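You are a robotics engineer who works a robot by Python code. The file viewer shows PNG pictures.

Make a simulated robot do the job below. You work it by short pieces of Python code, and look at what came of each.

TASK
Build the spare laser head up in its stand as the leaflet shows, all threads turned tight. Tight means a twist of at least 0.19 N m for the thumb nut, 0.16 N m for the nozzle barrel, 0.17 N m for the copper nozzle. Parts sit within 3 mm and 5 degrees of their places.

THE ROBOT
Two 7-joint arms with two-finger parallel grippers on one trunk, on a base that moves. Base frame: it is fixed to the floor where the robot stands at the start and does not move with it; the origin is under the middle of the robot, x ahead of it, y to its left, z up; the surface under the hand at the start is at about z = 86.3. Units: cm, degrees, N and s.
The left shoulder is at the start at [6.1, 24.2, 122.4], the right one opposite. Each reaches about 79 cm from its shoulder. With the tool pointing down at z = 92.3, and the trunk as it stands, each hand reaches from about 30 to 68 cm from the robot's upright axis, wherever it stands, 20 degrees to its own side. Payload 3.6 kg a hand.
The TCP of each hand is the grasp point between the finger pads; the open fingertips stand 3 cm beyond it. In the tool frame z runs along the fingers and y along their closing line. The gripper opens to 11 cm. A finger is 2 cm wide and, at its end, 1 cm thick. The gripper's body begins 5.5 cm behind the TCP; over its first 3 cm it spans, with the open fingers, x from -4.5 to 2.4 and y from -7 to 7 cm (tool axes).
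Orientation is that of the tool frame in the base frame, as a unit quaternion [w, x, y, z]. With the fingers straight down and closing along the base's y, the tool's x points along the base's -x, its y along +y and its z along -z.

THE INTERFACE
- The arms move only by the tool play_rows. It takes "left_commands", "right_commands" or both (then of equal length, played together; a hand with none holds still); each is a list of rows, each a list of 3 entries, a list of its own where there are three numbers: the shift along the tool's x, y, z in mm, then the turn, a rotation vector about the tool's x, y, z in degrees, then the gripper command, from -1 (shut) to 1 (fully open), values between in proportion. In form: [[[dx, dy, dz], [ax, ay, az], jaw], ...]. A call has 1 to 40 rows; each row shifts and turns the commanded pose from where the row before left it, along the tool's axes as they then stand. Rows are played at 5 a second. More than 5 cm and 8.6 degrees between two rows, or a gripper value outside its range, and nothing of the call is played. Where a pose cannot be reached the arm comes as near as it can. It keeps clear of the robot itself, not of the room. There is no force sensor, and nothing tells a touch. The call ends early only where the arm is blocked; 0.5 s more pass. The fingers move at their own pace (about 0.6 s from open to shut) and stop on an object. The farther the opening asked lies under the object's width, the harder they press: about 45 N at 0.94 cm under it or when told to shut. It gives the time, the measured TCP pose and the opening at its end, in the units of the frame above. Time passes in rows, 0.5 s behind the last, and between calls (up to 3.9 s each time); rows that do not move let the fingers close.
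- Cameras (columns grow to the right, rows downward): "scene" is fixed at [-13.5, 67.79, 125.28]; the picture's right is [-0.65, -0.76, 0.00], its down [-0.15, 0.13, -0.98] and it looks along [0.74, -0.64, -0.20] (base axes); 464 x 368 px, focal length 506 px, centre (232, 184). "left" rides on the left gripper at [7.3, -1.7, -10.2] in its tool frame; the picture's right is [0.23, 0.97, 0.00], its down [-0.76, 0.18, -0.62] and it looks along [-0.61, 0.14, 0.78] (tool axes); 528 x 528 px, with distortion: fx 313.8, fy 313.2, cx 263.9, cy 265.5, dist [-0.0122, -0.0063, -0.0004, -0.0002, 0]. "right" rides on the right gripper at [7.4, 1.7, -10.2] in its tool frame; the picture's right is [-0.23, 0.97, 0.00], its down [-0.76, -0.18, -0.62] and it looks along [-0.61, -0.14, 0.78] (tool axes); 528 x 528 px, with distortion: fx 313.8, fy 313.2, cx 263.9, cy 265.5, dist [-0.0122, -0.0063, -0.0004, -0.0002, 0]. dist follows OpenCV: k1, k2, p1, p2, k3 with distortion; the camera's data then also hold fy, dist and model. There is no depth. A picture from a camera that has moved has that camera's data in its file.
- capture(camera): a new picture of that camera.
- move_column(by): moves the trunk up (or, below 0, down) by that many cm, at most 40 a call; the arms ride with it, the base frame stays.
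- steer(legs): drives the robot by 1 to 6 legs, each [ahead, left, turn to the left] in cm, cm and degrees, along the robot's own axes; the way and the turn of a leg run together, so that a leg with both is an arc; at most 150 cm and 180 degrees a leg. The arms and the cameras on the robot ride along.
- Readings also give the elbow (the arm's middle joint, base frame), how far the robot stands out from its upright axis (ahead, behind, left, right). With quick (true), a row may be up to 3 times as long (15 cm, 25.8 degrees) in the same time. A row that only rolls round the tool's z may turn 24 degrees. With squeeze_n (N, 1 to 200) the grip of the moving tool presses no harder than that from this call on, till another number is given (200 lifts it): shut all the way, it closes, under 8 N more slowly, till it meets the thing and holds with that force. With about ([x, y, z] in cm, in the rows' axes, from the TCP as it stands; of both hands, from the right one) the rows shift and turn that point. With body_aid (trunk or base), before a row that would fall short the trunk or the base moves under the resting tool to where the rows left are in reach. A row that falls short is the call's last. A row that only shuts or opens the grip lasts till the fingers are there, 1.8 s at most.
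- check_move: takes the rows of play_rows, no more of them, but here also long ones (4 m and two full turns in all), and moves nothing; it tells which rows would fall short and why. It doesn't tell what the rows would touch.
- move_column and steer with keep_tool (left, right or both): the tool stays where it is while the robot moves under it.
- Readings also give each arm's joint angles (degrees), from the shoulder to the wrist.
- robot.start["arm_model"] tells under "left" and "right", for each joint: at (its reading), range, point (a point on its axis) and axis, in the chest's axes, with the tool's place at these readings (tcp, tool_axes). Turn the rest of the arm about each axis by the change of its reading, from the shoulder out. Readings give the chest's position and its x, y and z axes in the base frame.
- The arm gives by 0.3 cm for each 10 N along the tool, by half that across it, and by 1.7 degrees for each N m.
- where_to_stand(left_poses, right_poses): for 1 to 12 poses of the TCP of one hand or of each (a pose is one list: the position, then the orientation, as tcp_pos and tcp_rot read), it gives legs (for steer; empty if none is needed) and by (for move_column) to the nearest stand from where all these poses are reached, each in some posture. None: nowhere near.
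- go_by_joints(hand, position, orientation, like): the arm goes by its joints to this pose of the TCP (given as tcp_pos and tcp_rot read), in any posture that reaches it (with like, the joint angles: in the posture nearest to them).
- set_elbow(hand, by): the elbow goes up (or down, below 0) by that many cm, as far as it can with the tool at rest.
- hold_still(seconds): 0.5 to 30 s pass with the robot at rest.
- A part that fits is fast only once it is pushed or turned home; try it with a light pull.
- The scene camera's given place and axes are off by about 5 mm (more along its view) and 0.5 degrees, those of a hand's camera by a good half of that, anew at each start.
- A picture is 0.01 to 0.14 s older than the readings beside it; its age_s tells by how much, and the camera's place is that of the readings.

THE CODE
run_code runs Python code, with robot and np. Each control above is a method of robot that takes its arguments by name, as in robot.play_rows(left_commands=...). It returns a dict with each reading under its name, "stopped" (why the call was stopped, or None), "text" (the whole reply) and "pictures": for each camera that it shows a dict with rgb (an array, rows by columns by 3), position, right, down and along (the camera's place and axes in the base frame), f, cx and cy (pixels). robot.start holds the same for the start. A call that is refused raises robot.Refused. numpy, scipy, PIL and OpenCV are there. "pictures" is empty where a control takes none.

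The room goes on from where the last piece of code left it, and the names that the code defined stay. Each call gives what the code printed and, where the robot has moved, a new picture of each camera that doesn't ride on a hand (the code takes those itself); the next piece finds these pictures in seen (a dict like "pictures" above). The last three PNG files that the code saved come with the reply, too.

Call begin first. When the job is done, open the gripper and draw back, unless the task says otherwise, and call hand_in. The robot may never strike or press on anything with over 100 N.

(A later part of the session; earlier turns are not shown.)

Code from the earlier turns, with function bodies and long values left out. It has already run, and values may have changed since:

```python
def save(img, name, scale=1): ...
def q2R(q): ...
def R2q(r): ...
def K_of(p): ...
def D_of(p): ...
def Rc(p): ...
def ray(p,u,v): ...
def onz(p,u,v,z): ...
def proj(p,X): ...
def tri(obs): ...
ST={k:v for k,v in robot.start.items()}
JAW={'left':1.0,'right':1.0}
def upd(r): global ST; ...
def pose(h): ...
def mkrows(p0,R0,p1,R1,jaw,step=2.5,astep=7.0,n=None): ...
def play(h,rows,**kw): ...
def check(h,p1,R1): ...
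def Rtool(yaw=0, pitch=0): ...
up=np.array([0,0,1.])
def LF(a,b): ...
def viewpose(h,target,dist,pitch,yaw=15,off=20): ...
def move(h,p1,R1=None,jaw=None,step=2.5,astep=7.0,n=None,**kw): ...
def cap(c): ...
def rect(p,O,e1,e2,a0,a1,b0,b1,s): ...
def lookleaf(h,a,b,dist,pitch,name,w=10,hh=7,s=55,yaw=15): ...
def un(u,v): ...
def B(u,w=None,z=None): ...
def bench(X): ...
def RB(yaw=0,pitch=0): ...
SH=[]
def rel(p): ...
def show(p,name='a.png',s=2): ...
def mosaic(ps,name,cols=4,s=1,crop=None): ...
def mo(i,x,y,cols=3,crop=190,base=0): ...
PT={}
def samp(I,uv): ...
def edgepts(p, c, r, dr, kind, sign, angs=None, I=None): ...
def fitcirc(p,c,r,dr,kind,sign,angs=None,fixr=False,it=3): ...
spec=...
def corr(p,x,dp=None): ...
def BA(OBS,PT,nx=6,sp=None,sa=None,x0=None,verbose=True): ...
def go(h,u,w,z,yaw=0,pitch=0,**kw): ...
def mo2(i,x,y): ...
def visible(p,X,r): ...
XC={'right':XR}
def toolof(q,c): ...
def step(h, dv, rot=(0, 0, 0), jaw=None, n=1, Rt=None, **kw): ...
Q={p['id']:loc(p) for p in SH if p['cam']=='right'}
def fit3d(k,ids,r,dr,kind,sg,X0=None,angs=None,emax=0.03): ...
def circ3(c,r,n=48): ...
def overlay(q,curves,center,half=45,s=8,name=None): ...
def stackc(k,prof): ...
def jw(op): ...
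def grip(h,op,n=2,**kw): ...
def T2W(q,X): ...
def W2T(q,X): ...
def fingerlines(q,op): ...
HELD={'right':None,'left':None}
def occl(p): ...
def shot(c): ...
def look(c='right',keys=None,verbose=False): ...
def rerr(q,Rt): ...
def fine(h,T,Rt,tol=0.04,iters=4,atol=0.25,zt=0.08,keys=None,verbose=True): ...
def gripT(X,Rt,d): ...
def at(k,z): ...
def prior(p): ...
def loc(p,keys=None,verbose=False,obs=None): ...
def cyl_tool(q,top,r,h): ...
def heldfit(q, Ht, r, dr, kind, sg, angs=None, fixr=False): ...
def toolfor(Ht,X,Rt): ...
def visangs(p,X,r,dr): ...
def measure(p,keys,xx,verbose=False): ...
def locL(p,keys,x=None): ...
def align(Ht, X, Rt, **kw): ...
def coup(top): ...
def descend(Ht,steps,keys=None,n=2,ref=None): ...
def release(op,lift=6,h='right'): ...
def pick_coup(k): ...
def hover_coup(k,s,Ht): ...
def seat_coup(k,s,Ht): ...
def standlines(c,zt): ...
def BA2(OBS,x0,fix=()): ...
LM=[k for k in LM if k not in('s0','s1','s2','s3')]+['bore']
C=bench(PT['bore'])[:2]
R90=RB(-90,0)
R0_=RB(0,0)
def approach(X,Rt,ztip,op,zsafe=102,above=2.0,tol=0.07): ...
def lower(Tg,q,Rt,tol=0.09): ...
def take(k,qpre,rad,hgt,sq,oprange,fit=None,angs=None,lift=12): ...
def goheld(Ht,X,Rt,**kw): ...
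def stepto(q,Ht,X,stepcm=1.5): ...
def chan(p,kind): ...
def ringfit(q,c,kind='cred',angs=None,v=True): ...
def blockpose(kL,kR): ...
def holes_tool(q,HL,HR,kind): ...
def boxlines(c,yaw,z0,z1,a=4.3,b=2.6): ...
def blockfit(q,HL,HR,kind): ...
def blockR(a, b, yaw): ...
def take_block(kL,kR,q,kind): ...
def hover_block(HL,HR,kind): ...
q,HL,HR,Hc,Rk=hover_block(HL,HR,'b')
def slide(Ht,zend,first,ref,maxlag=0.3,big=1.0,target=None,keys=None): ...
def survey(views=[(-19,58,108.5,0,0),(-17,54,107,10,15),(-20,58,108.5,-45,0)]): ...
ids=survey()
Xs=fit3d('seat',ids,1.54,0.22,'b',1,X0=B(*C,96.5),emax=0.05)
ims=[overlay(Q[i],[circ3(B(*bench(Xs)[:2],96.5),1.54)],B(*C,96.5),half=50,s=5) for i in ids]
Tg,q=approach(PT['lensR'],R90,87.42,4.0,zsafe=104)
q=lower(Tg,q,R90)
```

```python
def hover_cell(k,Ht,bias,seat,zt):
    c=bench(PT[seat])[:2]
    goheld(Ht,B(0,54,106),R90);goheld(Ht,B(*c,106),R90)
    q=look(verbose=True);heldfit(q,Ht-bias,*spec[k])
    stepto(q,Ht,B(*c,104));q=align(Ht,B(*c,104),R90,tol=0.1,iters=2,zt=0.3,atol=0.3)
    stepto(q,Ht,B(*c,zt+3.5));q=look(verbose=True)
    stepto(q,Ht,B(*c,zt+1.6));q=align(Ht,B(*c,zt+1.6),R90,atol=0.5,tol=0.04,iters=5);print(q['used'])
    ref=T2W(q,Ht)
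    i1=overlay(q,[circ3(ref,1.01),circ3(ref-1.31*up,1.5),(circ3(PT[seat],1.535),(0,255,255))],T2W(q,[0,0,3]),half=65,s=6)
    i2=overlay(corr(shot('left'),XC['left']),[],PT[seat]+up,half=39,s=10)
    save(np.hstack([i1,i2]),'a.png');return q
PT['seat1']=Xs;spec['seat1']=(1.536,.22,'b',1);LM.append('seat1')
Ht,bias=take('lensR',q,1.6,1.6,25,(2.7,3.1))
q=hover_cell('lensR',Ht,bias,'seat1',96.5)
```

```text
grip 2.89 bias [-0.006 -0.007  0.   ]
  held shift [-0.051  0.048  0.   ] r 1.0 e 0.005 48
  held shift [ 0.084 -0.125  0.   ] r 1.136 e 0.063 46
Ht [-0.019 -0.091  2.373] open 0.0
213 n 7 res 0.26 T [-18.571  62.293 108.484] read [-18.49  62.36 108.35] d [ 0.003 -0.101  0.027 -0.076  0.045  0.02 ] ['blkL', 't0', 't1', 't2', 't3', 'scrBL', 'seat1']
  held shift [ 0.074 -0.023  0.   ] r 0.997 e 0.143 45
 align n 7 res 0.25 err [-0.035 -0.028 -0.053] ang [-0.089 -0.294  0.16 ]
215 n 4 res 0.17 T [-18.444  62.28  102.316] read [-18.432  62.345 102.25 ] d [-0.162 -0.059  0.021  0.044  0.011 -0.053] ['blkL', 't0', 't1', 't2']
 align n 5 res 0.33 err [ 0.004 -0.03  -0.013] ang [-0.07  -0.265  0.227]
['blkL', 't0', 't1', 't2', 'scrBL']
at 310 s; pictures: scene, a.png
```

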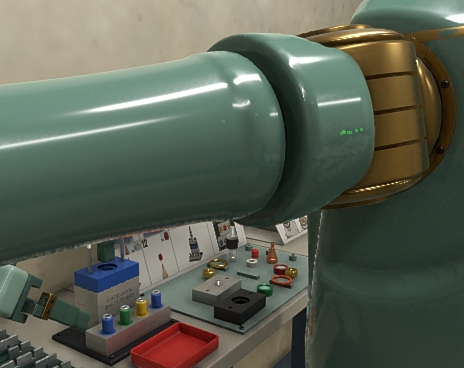

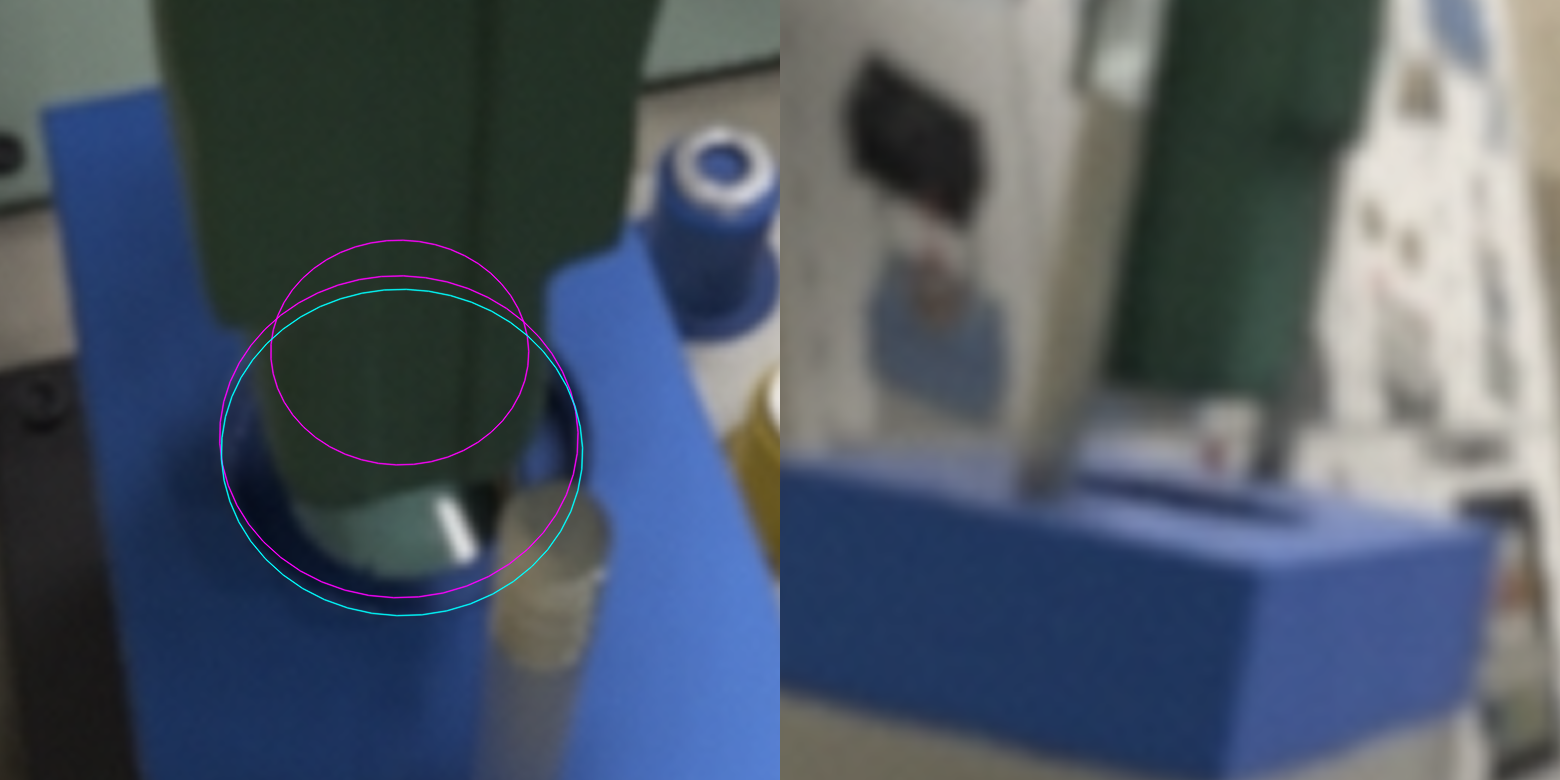

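```python
HELD['right']=None
step('right',(0,0,9),n=4,Rt=q['TR'])
go('right',5,54,108,-60,0,jaw=1)
go('right',17,54,100,-20,0)
q=look(verbose=True)
print([(p['id'],p['open'],round(p['t'],1),bench(p['tcp'])) for p in SH[209:214]])
save(np.hstack([SH[i]['rgb'][::-1,::-1][200:480,100:420] for i in(210,211,212)]),'b.png',1.8)
show(q,'a.png')
```

```text
218 n 5 res 0.16 T [17.162 53.989 99.875] read [ 17.154  54.052 100.   ] d [ 0.078  0.044  0.013 -0.002  0.064  0.014] ['scrFR', 'greyR', 'white', 'nut1', 'nut2']
[(209, 4.04, 297.5, array([17.242, 53.376, 92.36 ])), (210, 4.04, 298.5, array([17.164, 53.511, 90.34 ])), (211, 2.89, 299.9, array([17.205, 53.624, 90.48 ])), (212, 0.0, 302.8, array([ 17.309,  53.586, 102.42 ])), (213, 0.0, 307.1, array([-18.49,  62.36, 108.35]))]
at 315 s; pictures: scene, b.png, a.png
```

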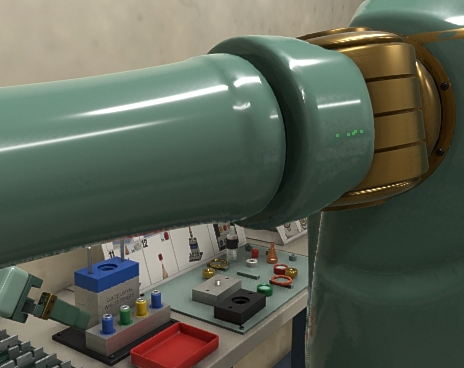

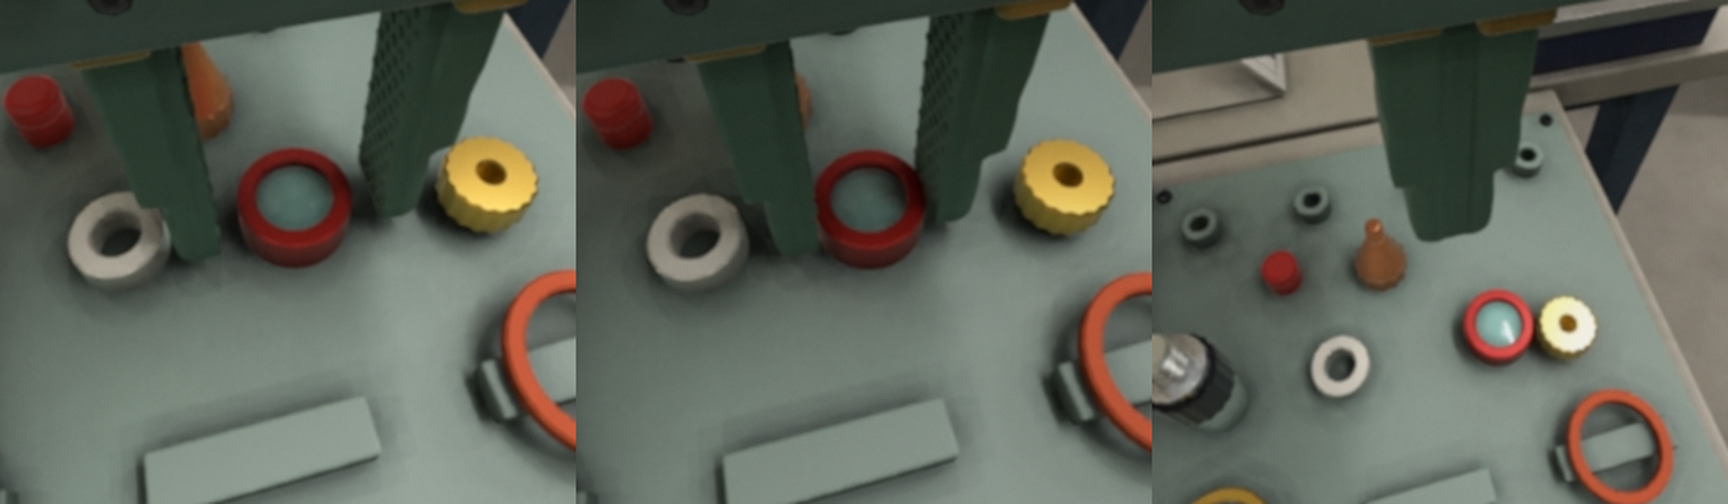

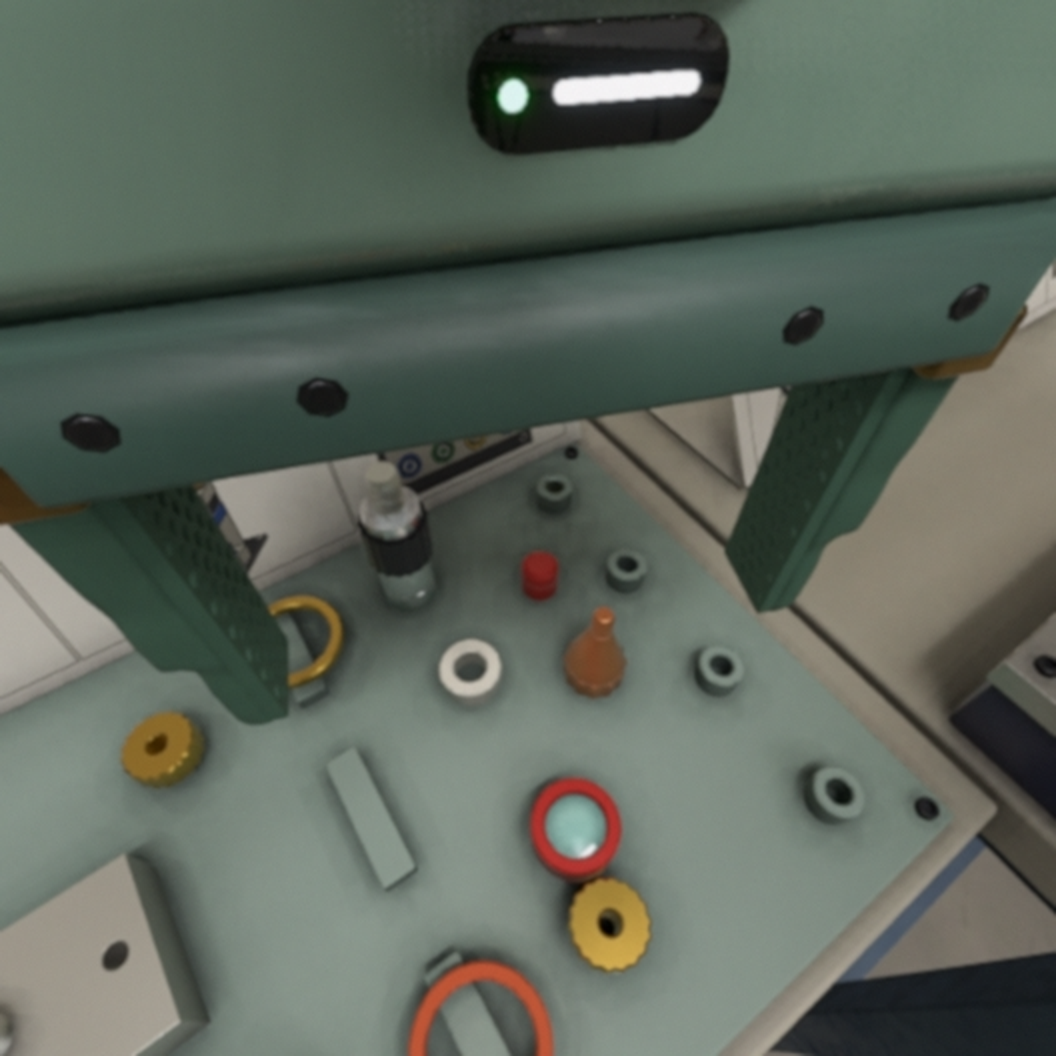

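```python
X0=onz(q,527-575/2,527-826/2,88.02);print(bench(X0))
LM.remove('nut2')
ids=[q['id']]
for v in[(18,48,98,0,12),(15,51,98,-60,15),(17,50,99,-10,-10)]:
    go('right',*v);ids.append(look()['id'])
Xn=fit3d('lensR',ids,*spec['lensR'],X0=X0)
Xn2=fit3d('nut2',ids,*spec['nut2'],emax=0.05)
b=bench(Xn)
go('right',b[0],b[1],94.5,-90,0);q=look()
i1=overlay(q,[],Xn,half=45,s=8);i2=overlay(Q[209],[],PT['lensR'],half=45,s=8)
i3=overlay(Q[ids[1]],[],Xn,half=45,s=8);i4=overlay(Q[14],[],PT['lensR'],half=45,s=8)
save(np.vstack([np.hstack([i1,i2]),np.hstack([i3,i4])]),'a.png')
```

```text
[17.236 51.04  88.02 ]
lensR [17.274 51.078 88.01 ] r 1.015 n 4 err 0.019
nut2 [16.461 48.262 88.309] r 0.376 n 4 err 0.017
at 323 s; pictures: scene, a.png
```

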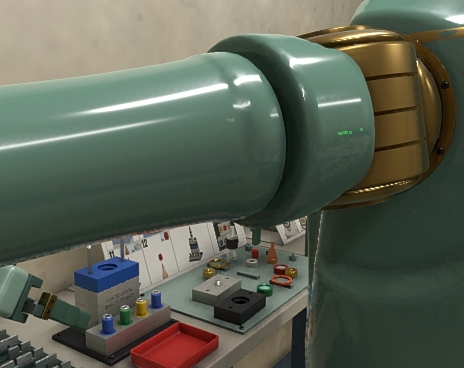

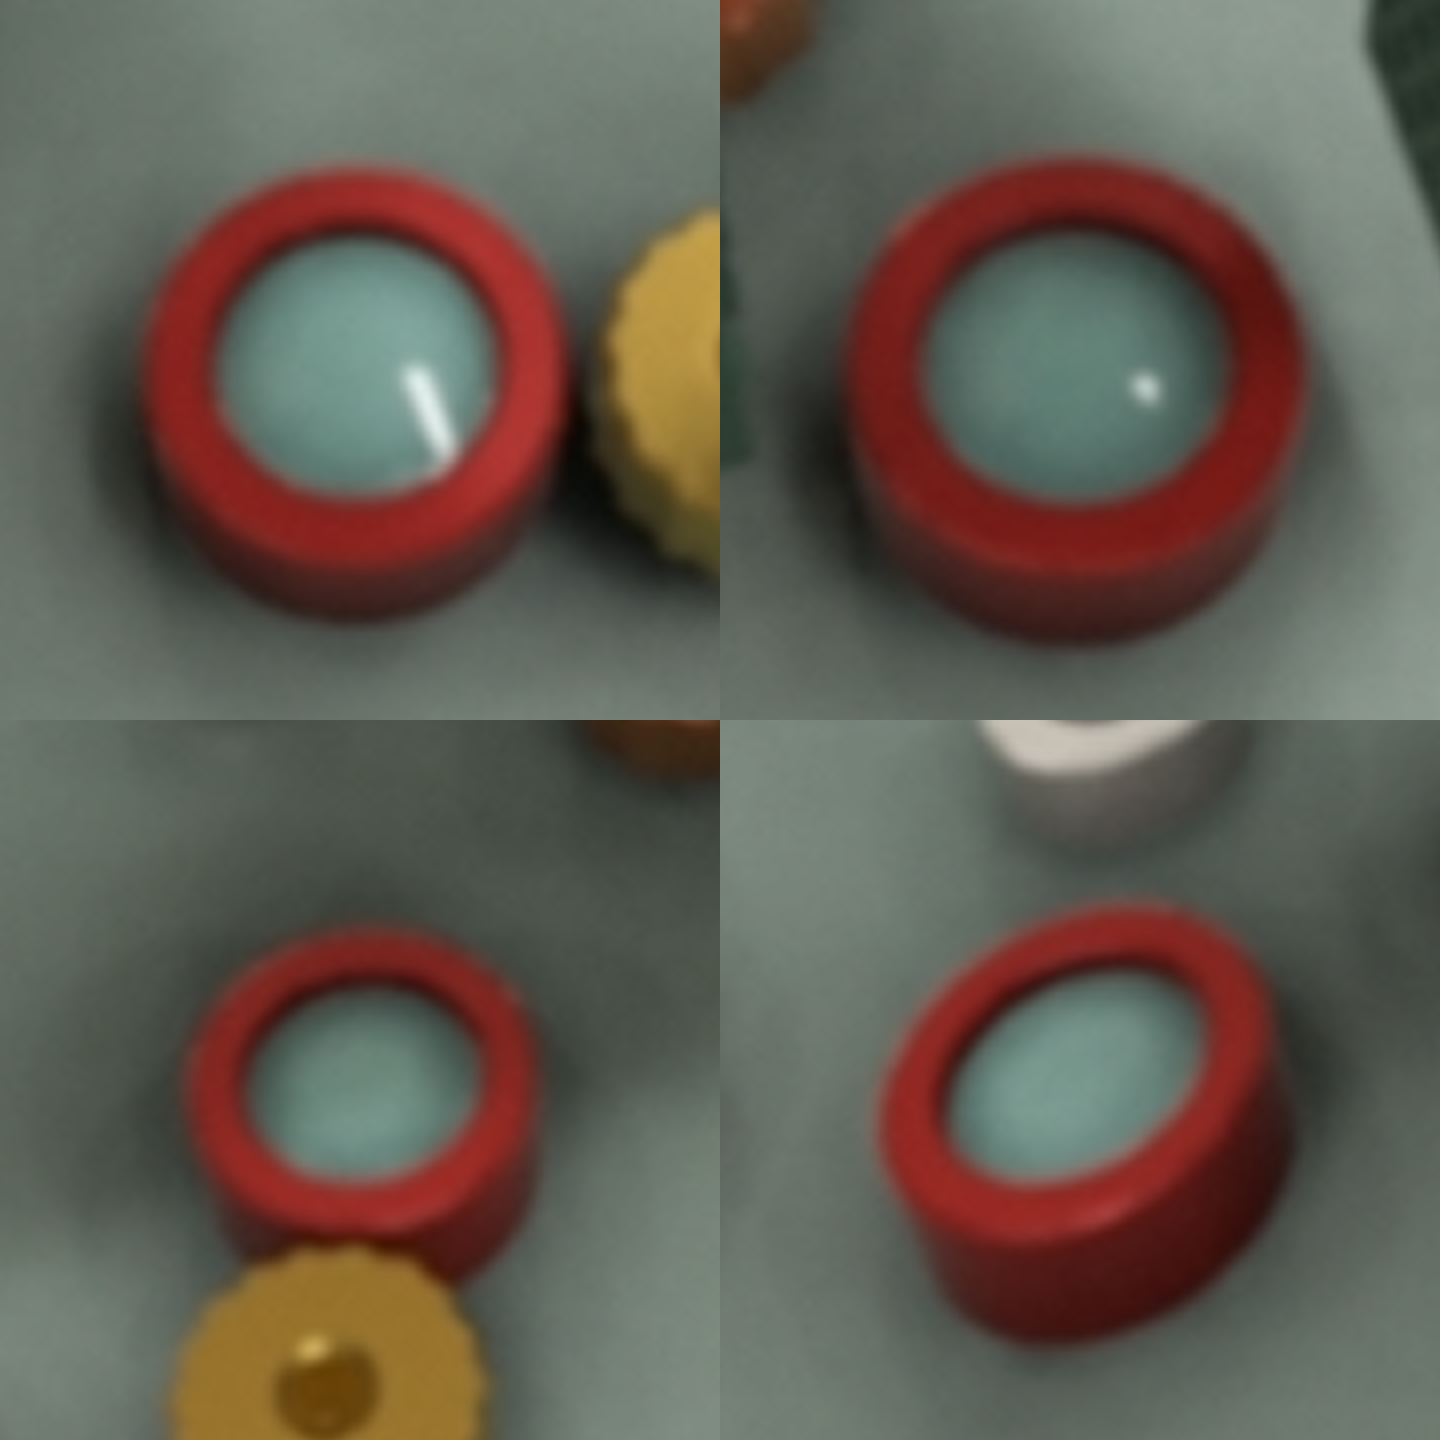

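```python
PT['lensR']=Xn;LM+=['lensR','nut2']
def take(k,qpre,rad,hgt,sq,oprange,fit=None,angs=None,lift=12):
    fit=fit or spec[k]
    Hp=W2T(qpre,PT[k]);f0=fitcirc(qpre,PT[k],*fit,angs);bias=Hp-W2T(qpre,f0[0])
    if k in LM: LM.remove(k)
    op=grip('right',0,n=3,squeeze_n=sq);print('grip',op,'bias',bias);assert oprange[0]<op<oprange[1]
    HELD['right']=cyl_tool(qpre,PT[k]+0.15*up,rad,hgt)
    q=look();Ht=heldfit(q,Hp-bias,*fit,angs)
    step('right',(0,0,0.8),n=3,Rt=q['TR']);upd(robot.hold_still(seconds=1.5))
    q=look();print('open',ST['right_opening']);assert abs(ST['right_opening']-op)<0.12;Ht=heldfit(q,Ht,*fit,angs)
    if lift>1: step('right',(0,0,lift-0.8),n=int(np.ceil((lift-0.8)/1.5)),Rt=q['TR'])
    q=look();print('open',ST['right_opening']);assert abs(ST['right_opening']-op)<0.12
    Ht=heldfit(q,Ht,*fit,angs);print('Ht',Ht+bias);return Ht+bias,bias
go('right',b[0],b[1],99,-90,0)
go('right',b[0],b[1],99,0,0,jaw=jw(4.0))
Tg,q=approach(PT['lensR'],R0_,86.98,4.0,zsafe=97,above=2.2)
q=lower(Tg,q,R0_);print(q['used'],ST['right_joint angles'])
i1=overlay(q,fingerlines(q,4.0)+stackc('lensR',[(1.5,88.1),(1.5,86.7)]),T2W(q,[0,0,2.5]),half=70,s=5)
Ht,bias=take('lensR',q,1.6,1.6,15,(2.7,3.1),lift=3)
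q=look();i2=overlay(q,[circ3(T2W(q,Ht),1.01)],T2W(q,[0,0,2.5]),half=70,s=5)
save(np.hstack([i1,i2]),'a.png')
```

```text
off by 0.36 0.3 time_s: 329.1
left_tcp_pos: [43.49, 49.9, 99.01]
left_tcp_rot: [0.371, 0.486, 0.756, -0.237]
left_opening: 11.02
left_joint angles: [84.9, 72.7, -98.7, 110.9, 143.0, -47.4, -58.5]
left_elbow: [11.61, 72.45, 119.92]
right_tcp_pos: [53.79, -3.19, 91.95]
right_tcp_rot: [-0.001, -0.13, 0.991, -0.002]
ri
 fine n 4 res 0.37 err [ 0.222 -0.045  0.136] ang [-0.1   -0.115 -0.069]
 fine n 5 res 0.59 err [ 0.008 -0.027 -0.044] ang [-0.031 -0.173 -0.073]
 fine n 2 res 0.02 err [-0.026  0.011  0.021] ang [ 0.002 -0.16  -0.079]
['ringB', 'lensR'] [99.9, 63.3, -121.4, 116.6, -123.2, 75.8, -145.4]
grip 2.88 bias [0.001 0.001 0.   ]
  held shift [-0.003  0.016  0.   ] r 1.004 e 0.011 48
open 2.88
  held shift [0.004 0.005 0.   ] r 1.008 e 0.009 48
open 2.88
  held shift [-0.     0.003  0.   ] r 1.008 e 0.009 48
Ht [-0.04   0.026  1.95 ]
at 335 s; pictures: scene, a.png
```

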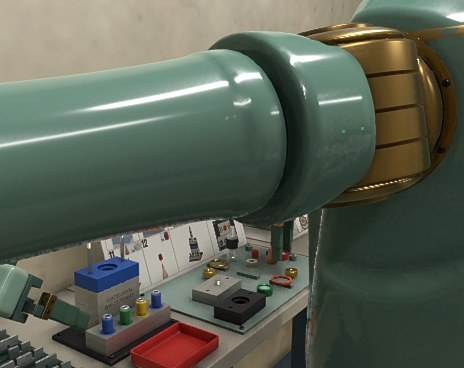

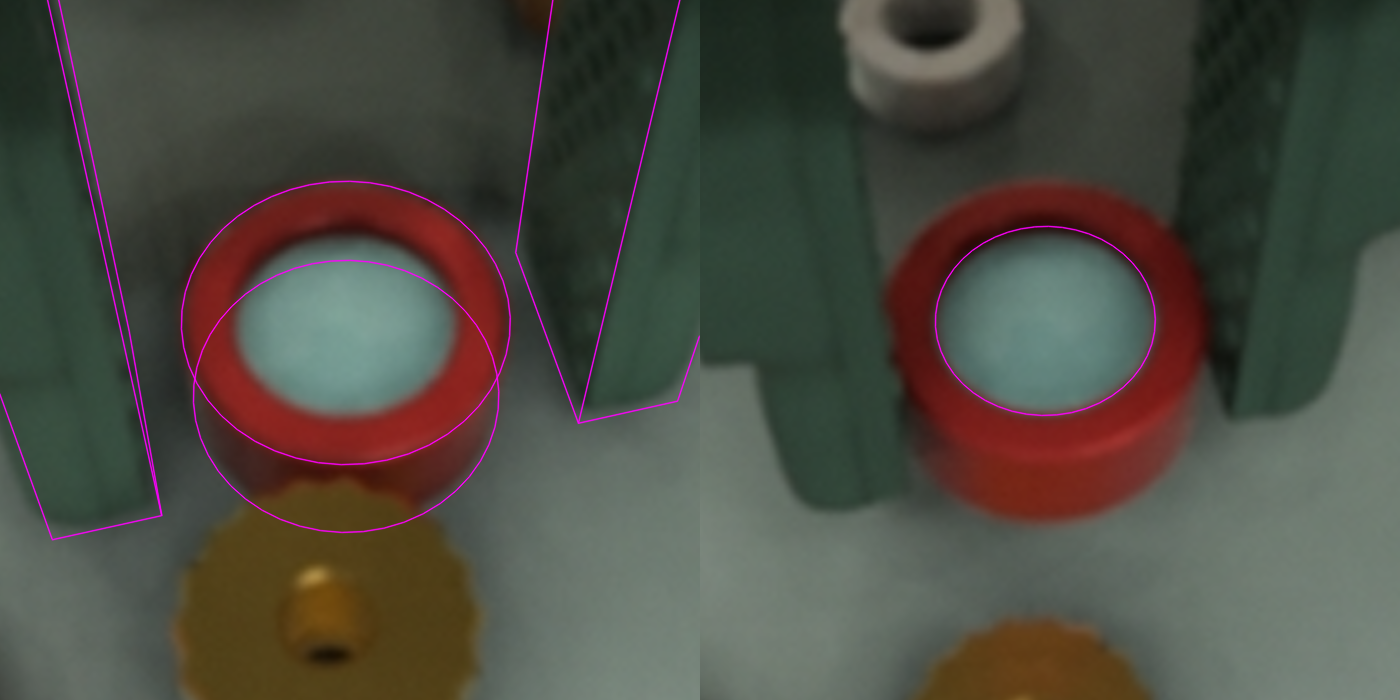

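```python
def held_ok(op):
    assert abs(ST['right_opening']-op)<0.12,ST['right_opening']
def hover_cell(k,Ht,bias,seat,zt):
    c=bench(PT[seat])[:2];op=ST['right_opening']
    goheld(Ht,B(6,53,97),RB(-45,0),step=1.5,astep=5);held_ok(op)
    goheld(Ht,B(-8,56,105),R90,step=1.5,astep=5);held_ok(op)
    goheld(Ht,B(*c,105),R90,step=1.5);held_ok(op)
    q=look(verbose=True);heldfit(q,Ht-bias,*spec[k])
    stepto(q,Ht,B(*c,104));q=align(Ht,B(*c,104),R90,tol=0.1,iters=2,zt=0.3,atol=0.3)
    stepto(q,Ht,B(*c,zt+3.5));q=look(verbose=True)
    stepto(q,Ht,B(*c,zt+1.6));q=align(Ht,B(*c,zt+1.6),R90,atol=0.5,tol=0.04,iters=5);print(q['used']);held_ok(op)
    ref=T2W(q,Ht)
    i1=overlay(q,[circ3(ref,1.01),circ3(ref-1.31*up,1.5),(circ3(PT[seat],1.535),(0,255,255))],T2W(q,[0,0,3]),half=65,s=6)
    i2=overlay(corr(shot('left'),XC['left']),[],PT[seat]+up,half=39,s=10)
    save(np.hstack([i1,i2]),'a.png');return q
step('right',(0,0,4),n=3)
q=hover_cell('lensR',Ht,bias,'seat1',96.5)
```

```text
230 n 5 res 0.23 T [-18.607  62.195 106.898] read [-18.577  62.384 106.94 ] d [-0.154 -0.166  0.068 -0.018  0.041  0.022] ['scrFL', 't0', 't1', 't2', 'seat1']
  held shift [ 0.025 -0.012  0.   ] r 1.012 e 0.007 48
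 align n 4 res 0.15 err [ 0.043 -0.087 -0.05 ] ang [-0.042 -0.402  0.323]
 align n 5 res 0.33 err [-0.038  0.105  0.112] ang [-0.231  0.334 -0.119]
 align n 5 res 0.44 err [ 0.017 -0.041 -0.068] ang [ 0.172  0.014 -0.145]
234 n 3 res 0.14 T [-18.479  62.197 101.895] read [-18.495  62.227 101.77 ] d [-0.185 -0.026  0.108  0.011  0.1   -0.019] ['t0', 't1', 't2']
 align n 3 res 0.15 err [ 0.029 -0.003 -0.143] ang [ 0.172  0.041 -0.164]
 align n 3 res 0.05 err [ 0.041 -0.03   0.05 ] ang [ 0.135  0.055 -0.166]
 align n 3 res 0.08 err [ 0.01  -0.012  0.01 ] ang [ 0.149  0.048 -0.165]
['t0', 't1', 't2']
at 348 s; pictures: scene, a.png
```

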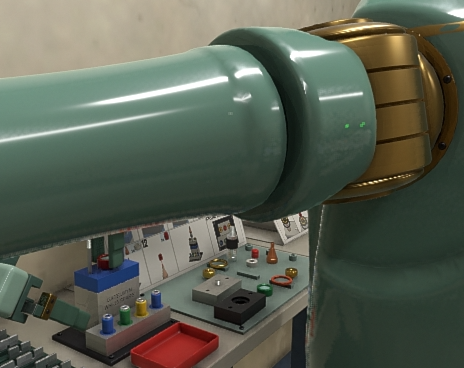

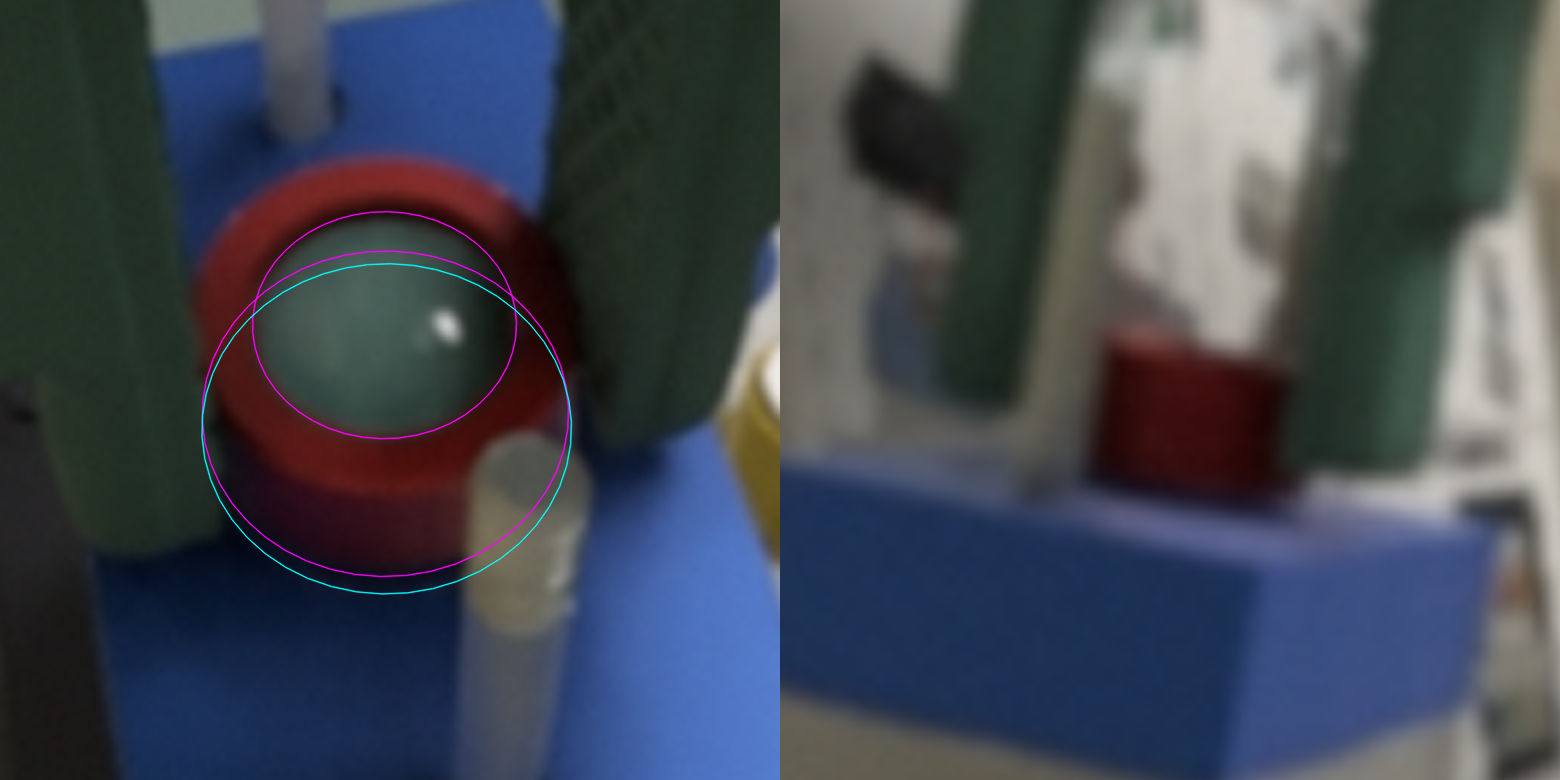

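```python
q,zc=slide(Ht,97.3,[0.25,0.2,0.15],R90,maxlag=0.2,big=0.15)
i0=overlay(corr(shot('left'),XC['left']),[],PT['seat1']+up,half=25,s=10)
step('right',(0,0,0.1),Rt=q['TR'])
print(grip('right',3.8,n=3));HELD['right']=None
i1=overlay(corr(shot('left'),XC['left']),[],PT['seat1']+up,half=25,s=10)
release(3.8,lift=9)
LM.remove('seat1');JAW['right']=1
ids=survey([(-20,58,108.5,-45,0),(-19,58,108.5,0,0),(-17,54,107,10,15)])
Xc=fit3d('lensR',ids,*spec['lensR'],X0=B(*C,97.35))
ims=[overlay(Q[i],[],B(*C,97),half=50,s=5) for i in ids]
save(np.vstack([np.hstack(ims),np.hstack([i0,i1,0*i1])]),'a.png')
```

```text
cmd 97.84 pos [-18.446  62.286  97.828] lag -0.01 n 3 ang [ 0.134  0.056 -0.214]
 cmd 97.64 pos [-18.461  62.295  97.646] lag 0.0 n 3 ang [ 0.129  0.044 -0.175]
 cmd 97.49 pos [-18.441  62.279  97.57 ] lag 0.08 n 3 ang [ 0.146  0.062 -0.153]
 cmd 97.34 pos [-18.433  62.265  97.534] lag 0.19 n 3 ang [ 0.168  0.028 -0.157]
 cmd 97.3 pos [-18.435  62.264  97.536] lag 0.24 n 3 ang [ 0.13   0.02  -0.153]
HANGS
3.79
opening 3.79
lensR [-18.455  62.203  97.345] r 1.01 n 3 err 0.027
at 360 s; pictures: scene, a.png
```

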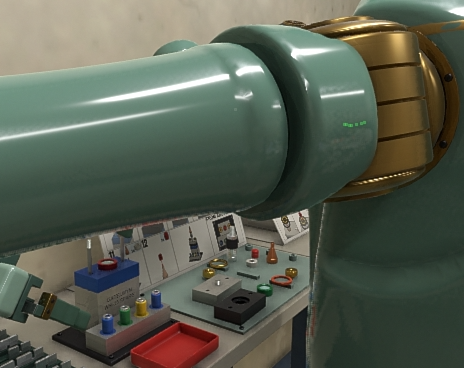

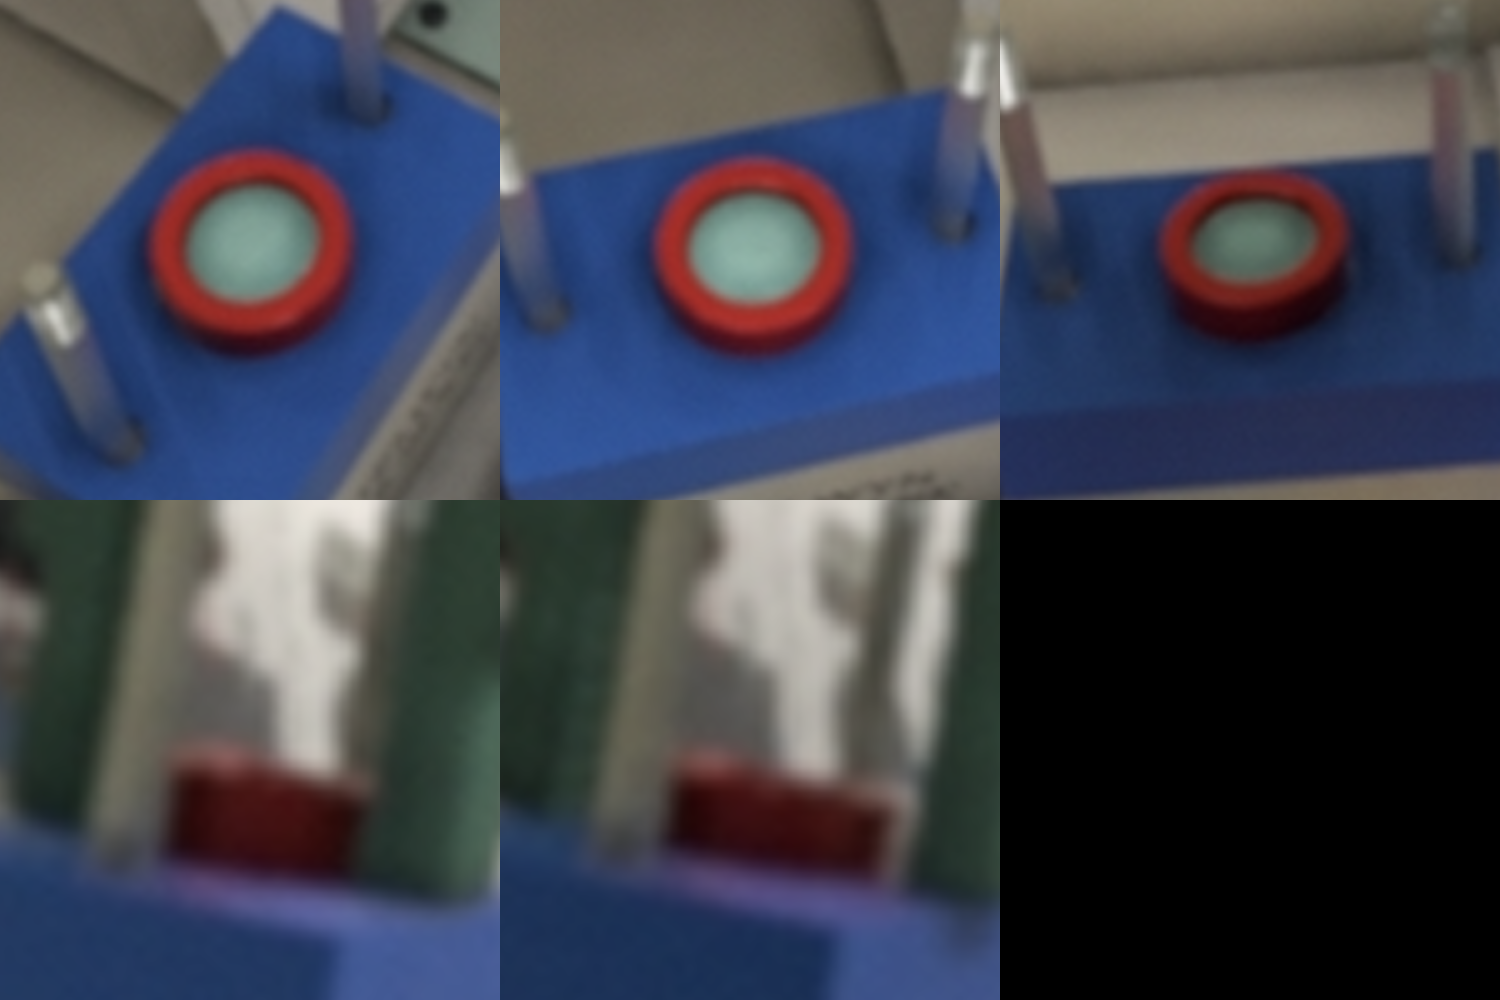

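```python
PT['cellR']=Xc;spec['cellR']=spec['lensR']
go('right',2,54,108,0,0)
ids=survey([(16,57,101,0,0),(19,57,100,15,20),(15,58,101,-50,15),(20,61,101,0,-8)])
print([Q[i]['n'] for i in ids])
for k in['barrel','nozzle','cap']: PT[k]=PT[k]+B(0,-0.05,-0.04)
prof={'barrel':[(0.5,94.2),(0.5,92.8),(1.0,92.7),(1.2,92.2),(1.2,90.1),(1.0,86.72)],'nozzle':[(0.35,91.4),(0.35,90.3),(1.2,87.7),(1.2,86.72)],'cap':[(0.7,88.5),(0.75,86.72)]}
ims=[]
for k in['barrel','nozzle','cap']:
    ims.append(np.hstack([overlay(Q[i],stackc(k,prof[k]),at(k,(prof[k][0][1]+86.7)/2),half={'barrel':70,'nozzle':56,'cap':35}[k],s={'barrel':4,'nozzle':5,'cap':8}[k])[:,80:480] for i in ids]))
    print(k,bench(PT[k]))
save(ims[0],'a.png');save(np.vstack(ims[1:]),'b.png')
```

```text
off by 0.29 2.1 time_s: 369.6
left_tcp_pos: [43.43, 49.88, 99.11]
left_tcp_rot: [0.371, 0.486, 0.755, -0.237]
left_opening: 11.02
left_joint angles: [83.2, 71.7, -98.8, 109.5, 143.5, -46.7, -60.5]
left_elbow: [11.46, 72.3, 120.61]
right_tcp_pos: [63.96, -3.35, 100.82]
right_tcp_rot: [-0.062, -0.114, 0.991, -0.011]

[3, 4, 3, 3]
barrel [17.186 63.071 94.123]
nozzle [21.402 55.43  91.416]
cap [21.835 60.077 88.477]
at 370 s; pictures: scene, a.png, b.png
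```

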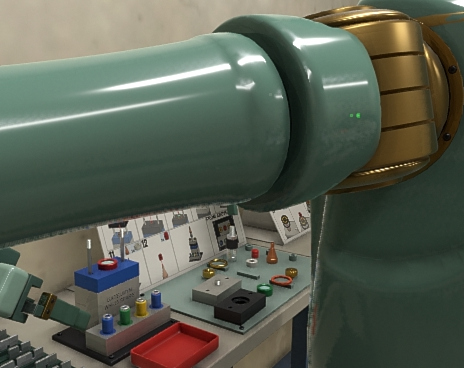

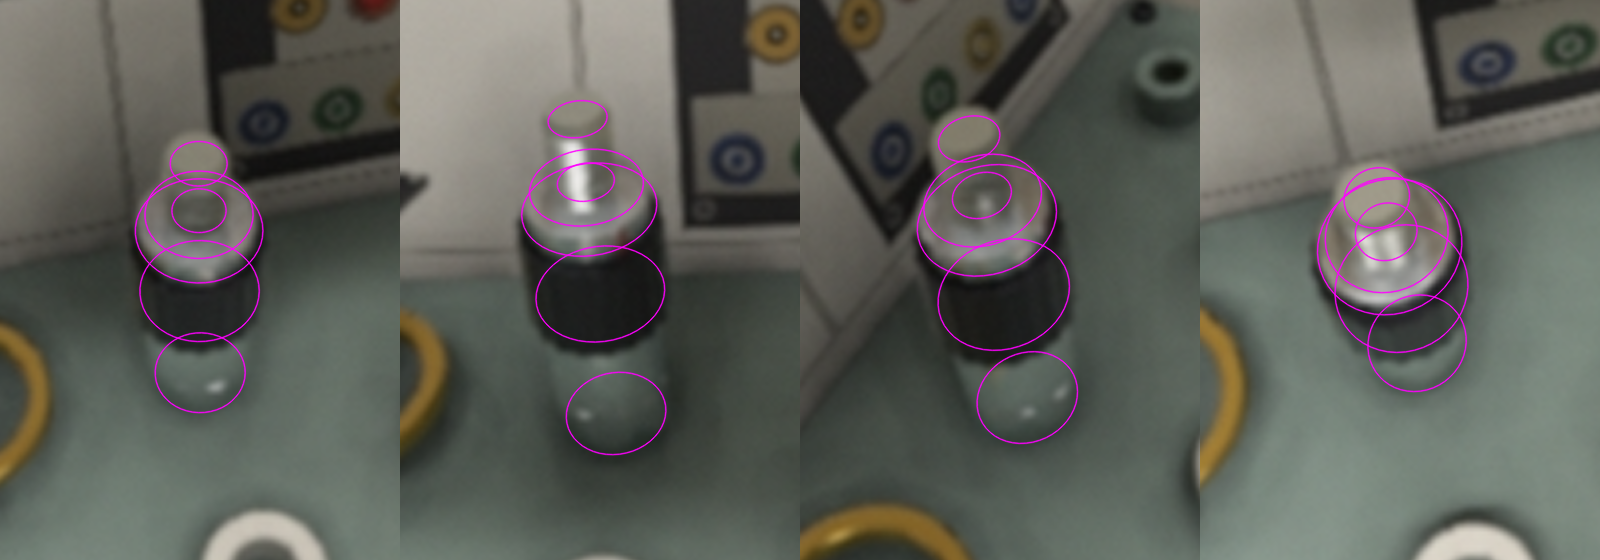

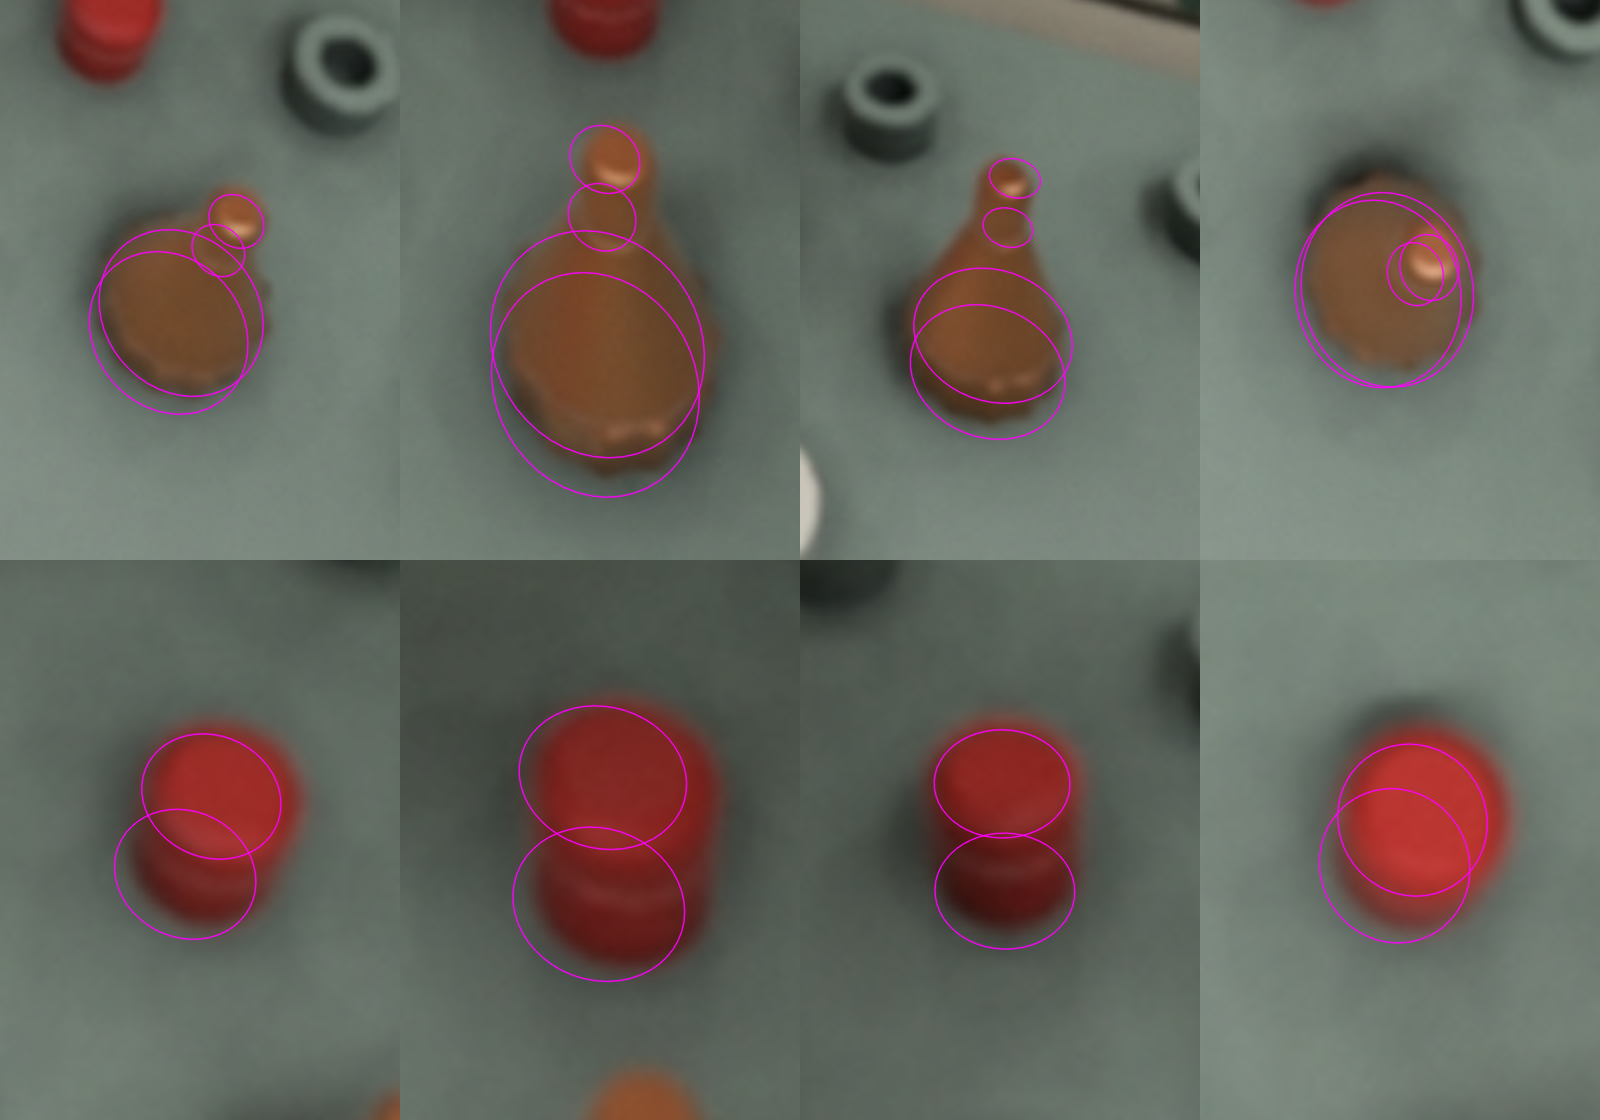

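```python
PT['barrel']=B(17.13,63.05,94.2);PT['nozzle']=B(21.47,55.53,91.42);PT['cap']=B(22.02,60.13,88.5)
spec['brassI']=(1.5,0.22,'cyel',1)
Tg,q=approach(PT['brass'],R0_,87.66,4.6,above=5.5,tol=0.06)
step('right',(0,0,Tg[2]+1.2-q['T'][2]),n=4,Rt=q['TR'])
q=fine('right',Tg+1.2*up,R0_,tol=0.06,atol=0.5,zt=0.2,iters=2)
q=lower(Tg,q,R0_);print(q['used'],ST['right_joint angles'])
overlay(q,fingerlines(q,4.6)+stackc('brass',[(1.745,87.9)])+stackc('barrel',[(1.3,92),(1.3,89.9)]),T2W(q,[0,-1,2.0]),half=110,s=4,name='a.png');
```

```text
off by 0.99 1.3 time_s: 372.1
left_tcp_pos: [43.35, 49.89, 99.02]
left_tcp_rot: [0.372, 0.485, 0.755, -0.236]
left_opening: 11.02
left_joint angles: [85.5, 72.8, -99.0, 111.2, 143.1, -47.5, -58.3]
left_elbow: [11.05, 72.56, 119.61]
right_tcp_pos: [64.13, 4.89, 97.1]
right_tcp_rot: [0.003, -0.132, 0.991, -0.011]
rig
 fine n 3 res 0.19 err [ 0.092 -0.222 -1.032] ang [-1.39   0.279  0.191]
Traceback (most recent call last):
  File "code56", line 4, in <module>
    Tg,q=approach(PT['brass'],R0_,87.66,4.6,above=5.5,tol=0.06)
         ~~~~~~~~^^^^^^^^^^^^^^^^^^^^^^^^^^^^^^^^^^^^^^^^^^^^^^
  File "code34", line 11, in approach
    q=fine('right',Tg+above*up,Rt,tol=tol,atol=0.45,zt=0.2,iters=2)
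  File "code21", line 28, in fine
    assert np.linalg.norm(e)<1.0
           ^^^^^^^^^^^^^^^^^^^^^
AssertionError
at 372 s; pictures: scene
```

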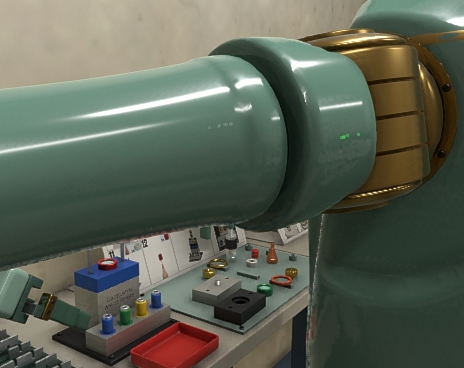

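```python
print(ST['text']);p=SH[-1];show(p,'a.png');show(shot('left'),'b.png');save(cap('scene')['rgb'][150:330,140:330].copy(),'c.png',5)
```

```text
taken
at 374 s; pictures: a.png, b.png, c.png
```

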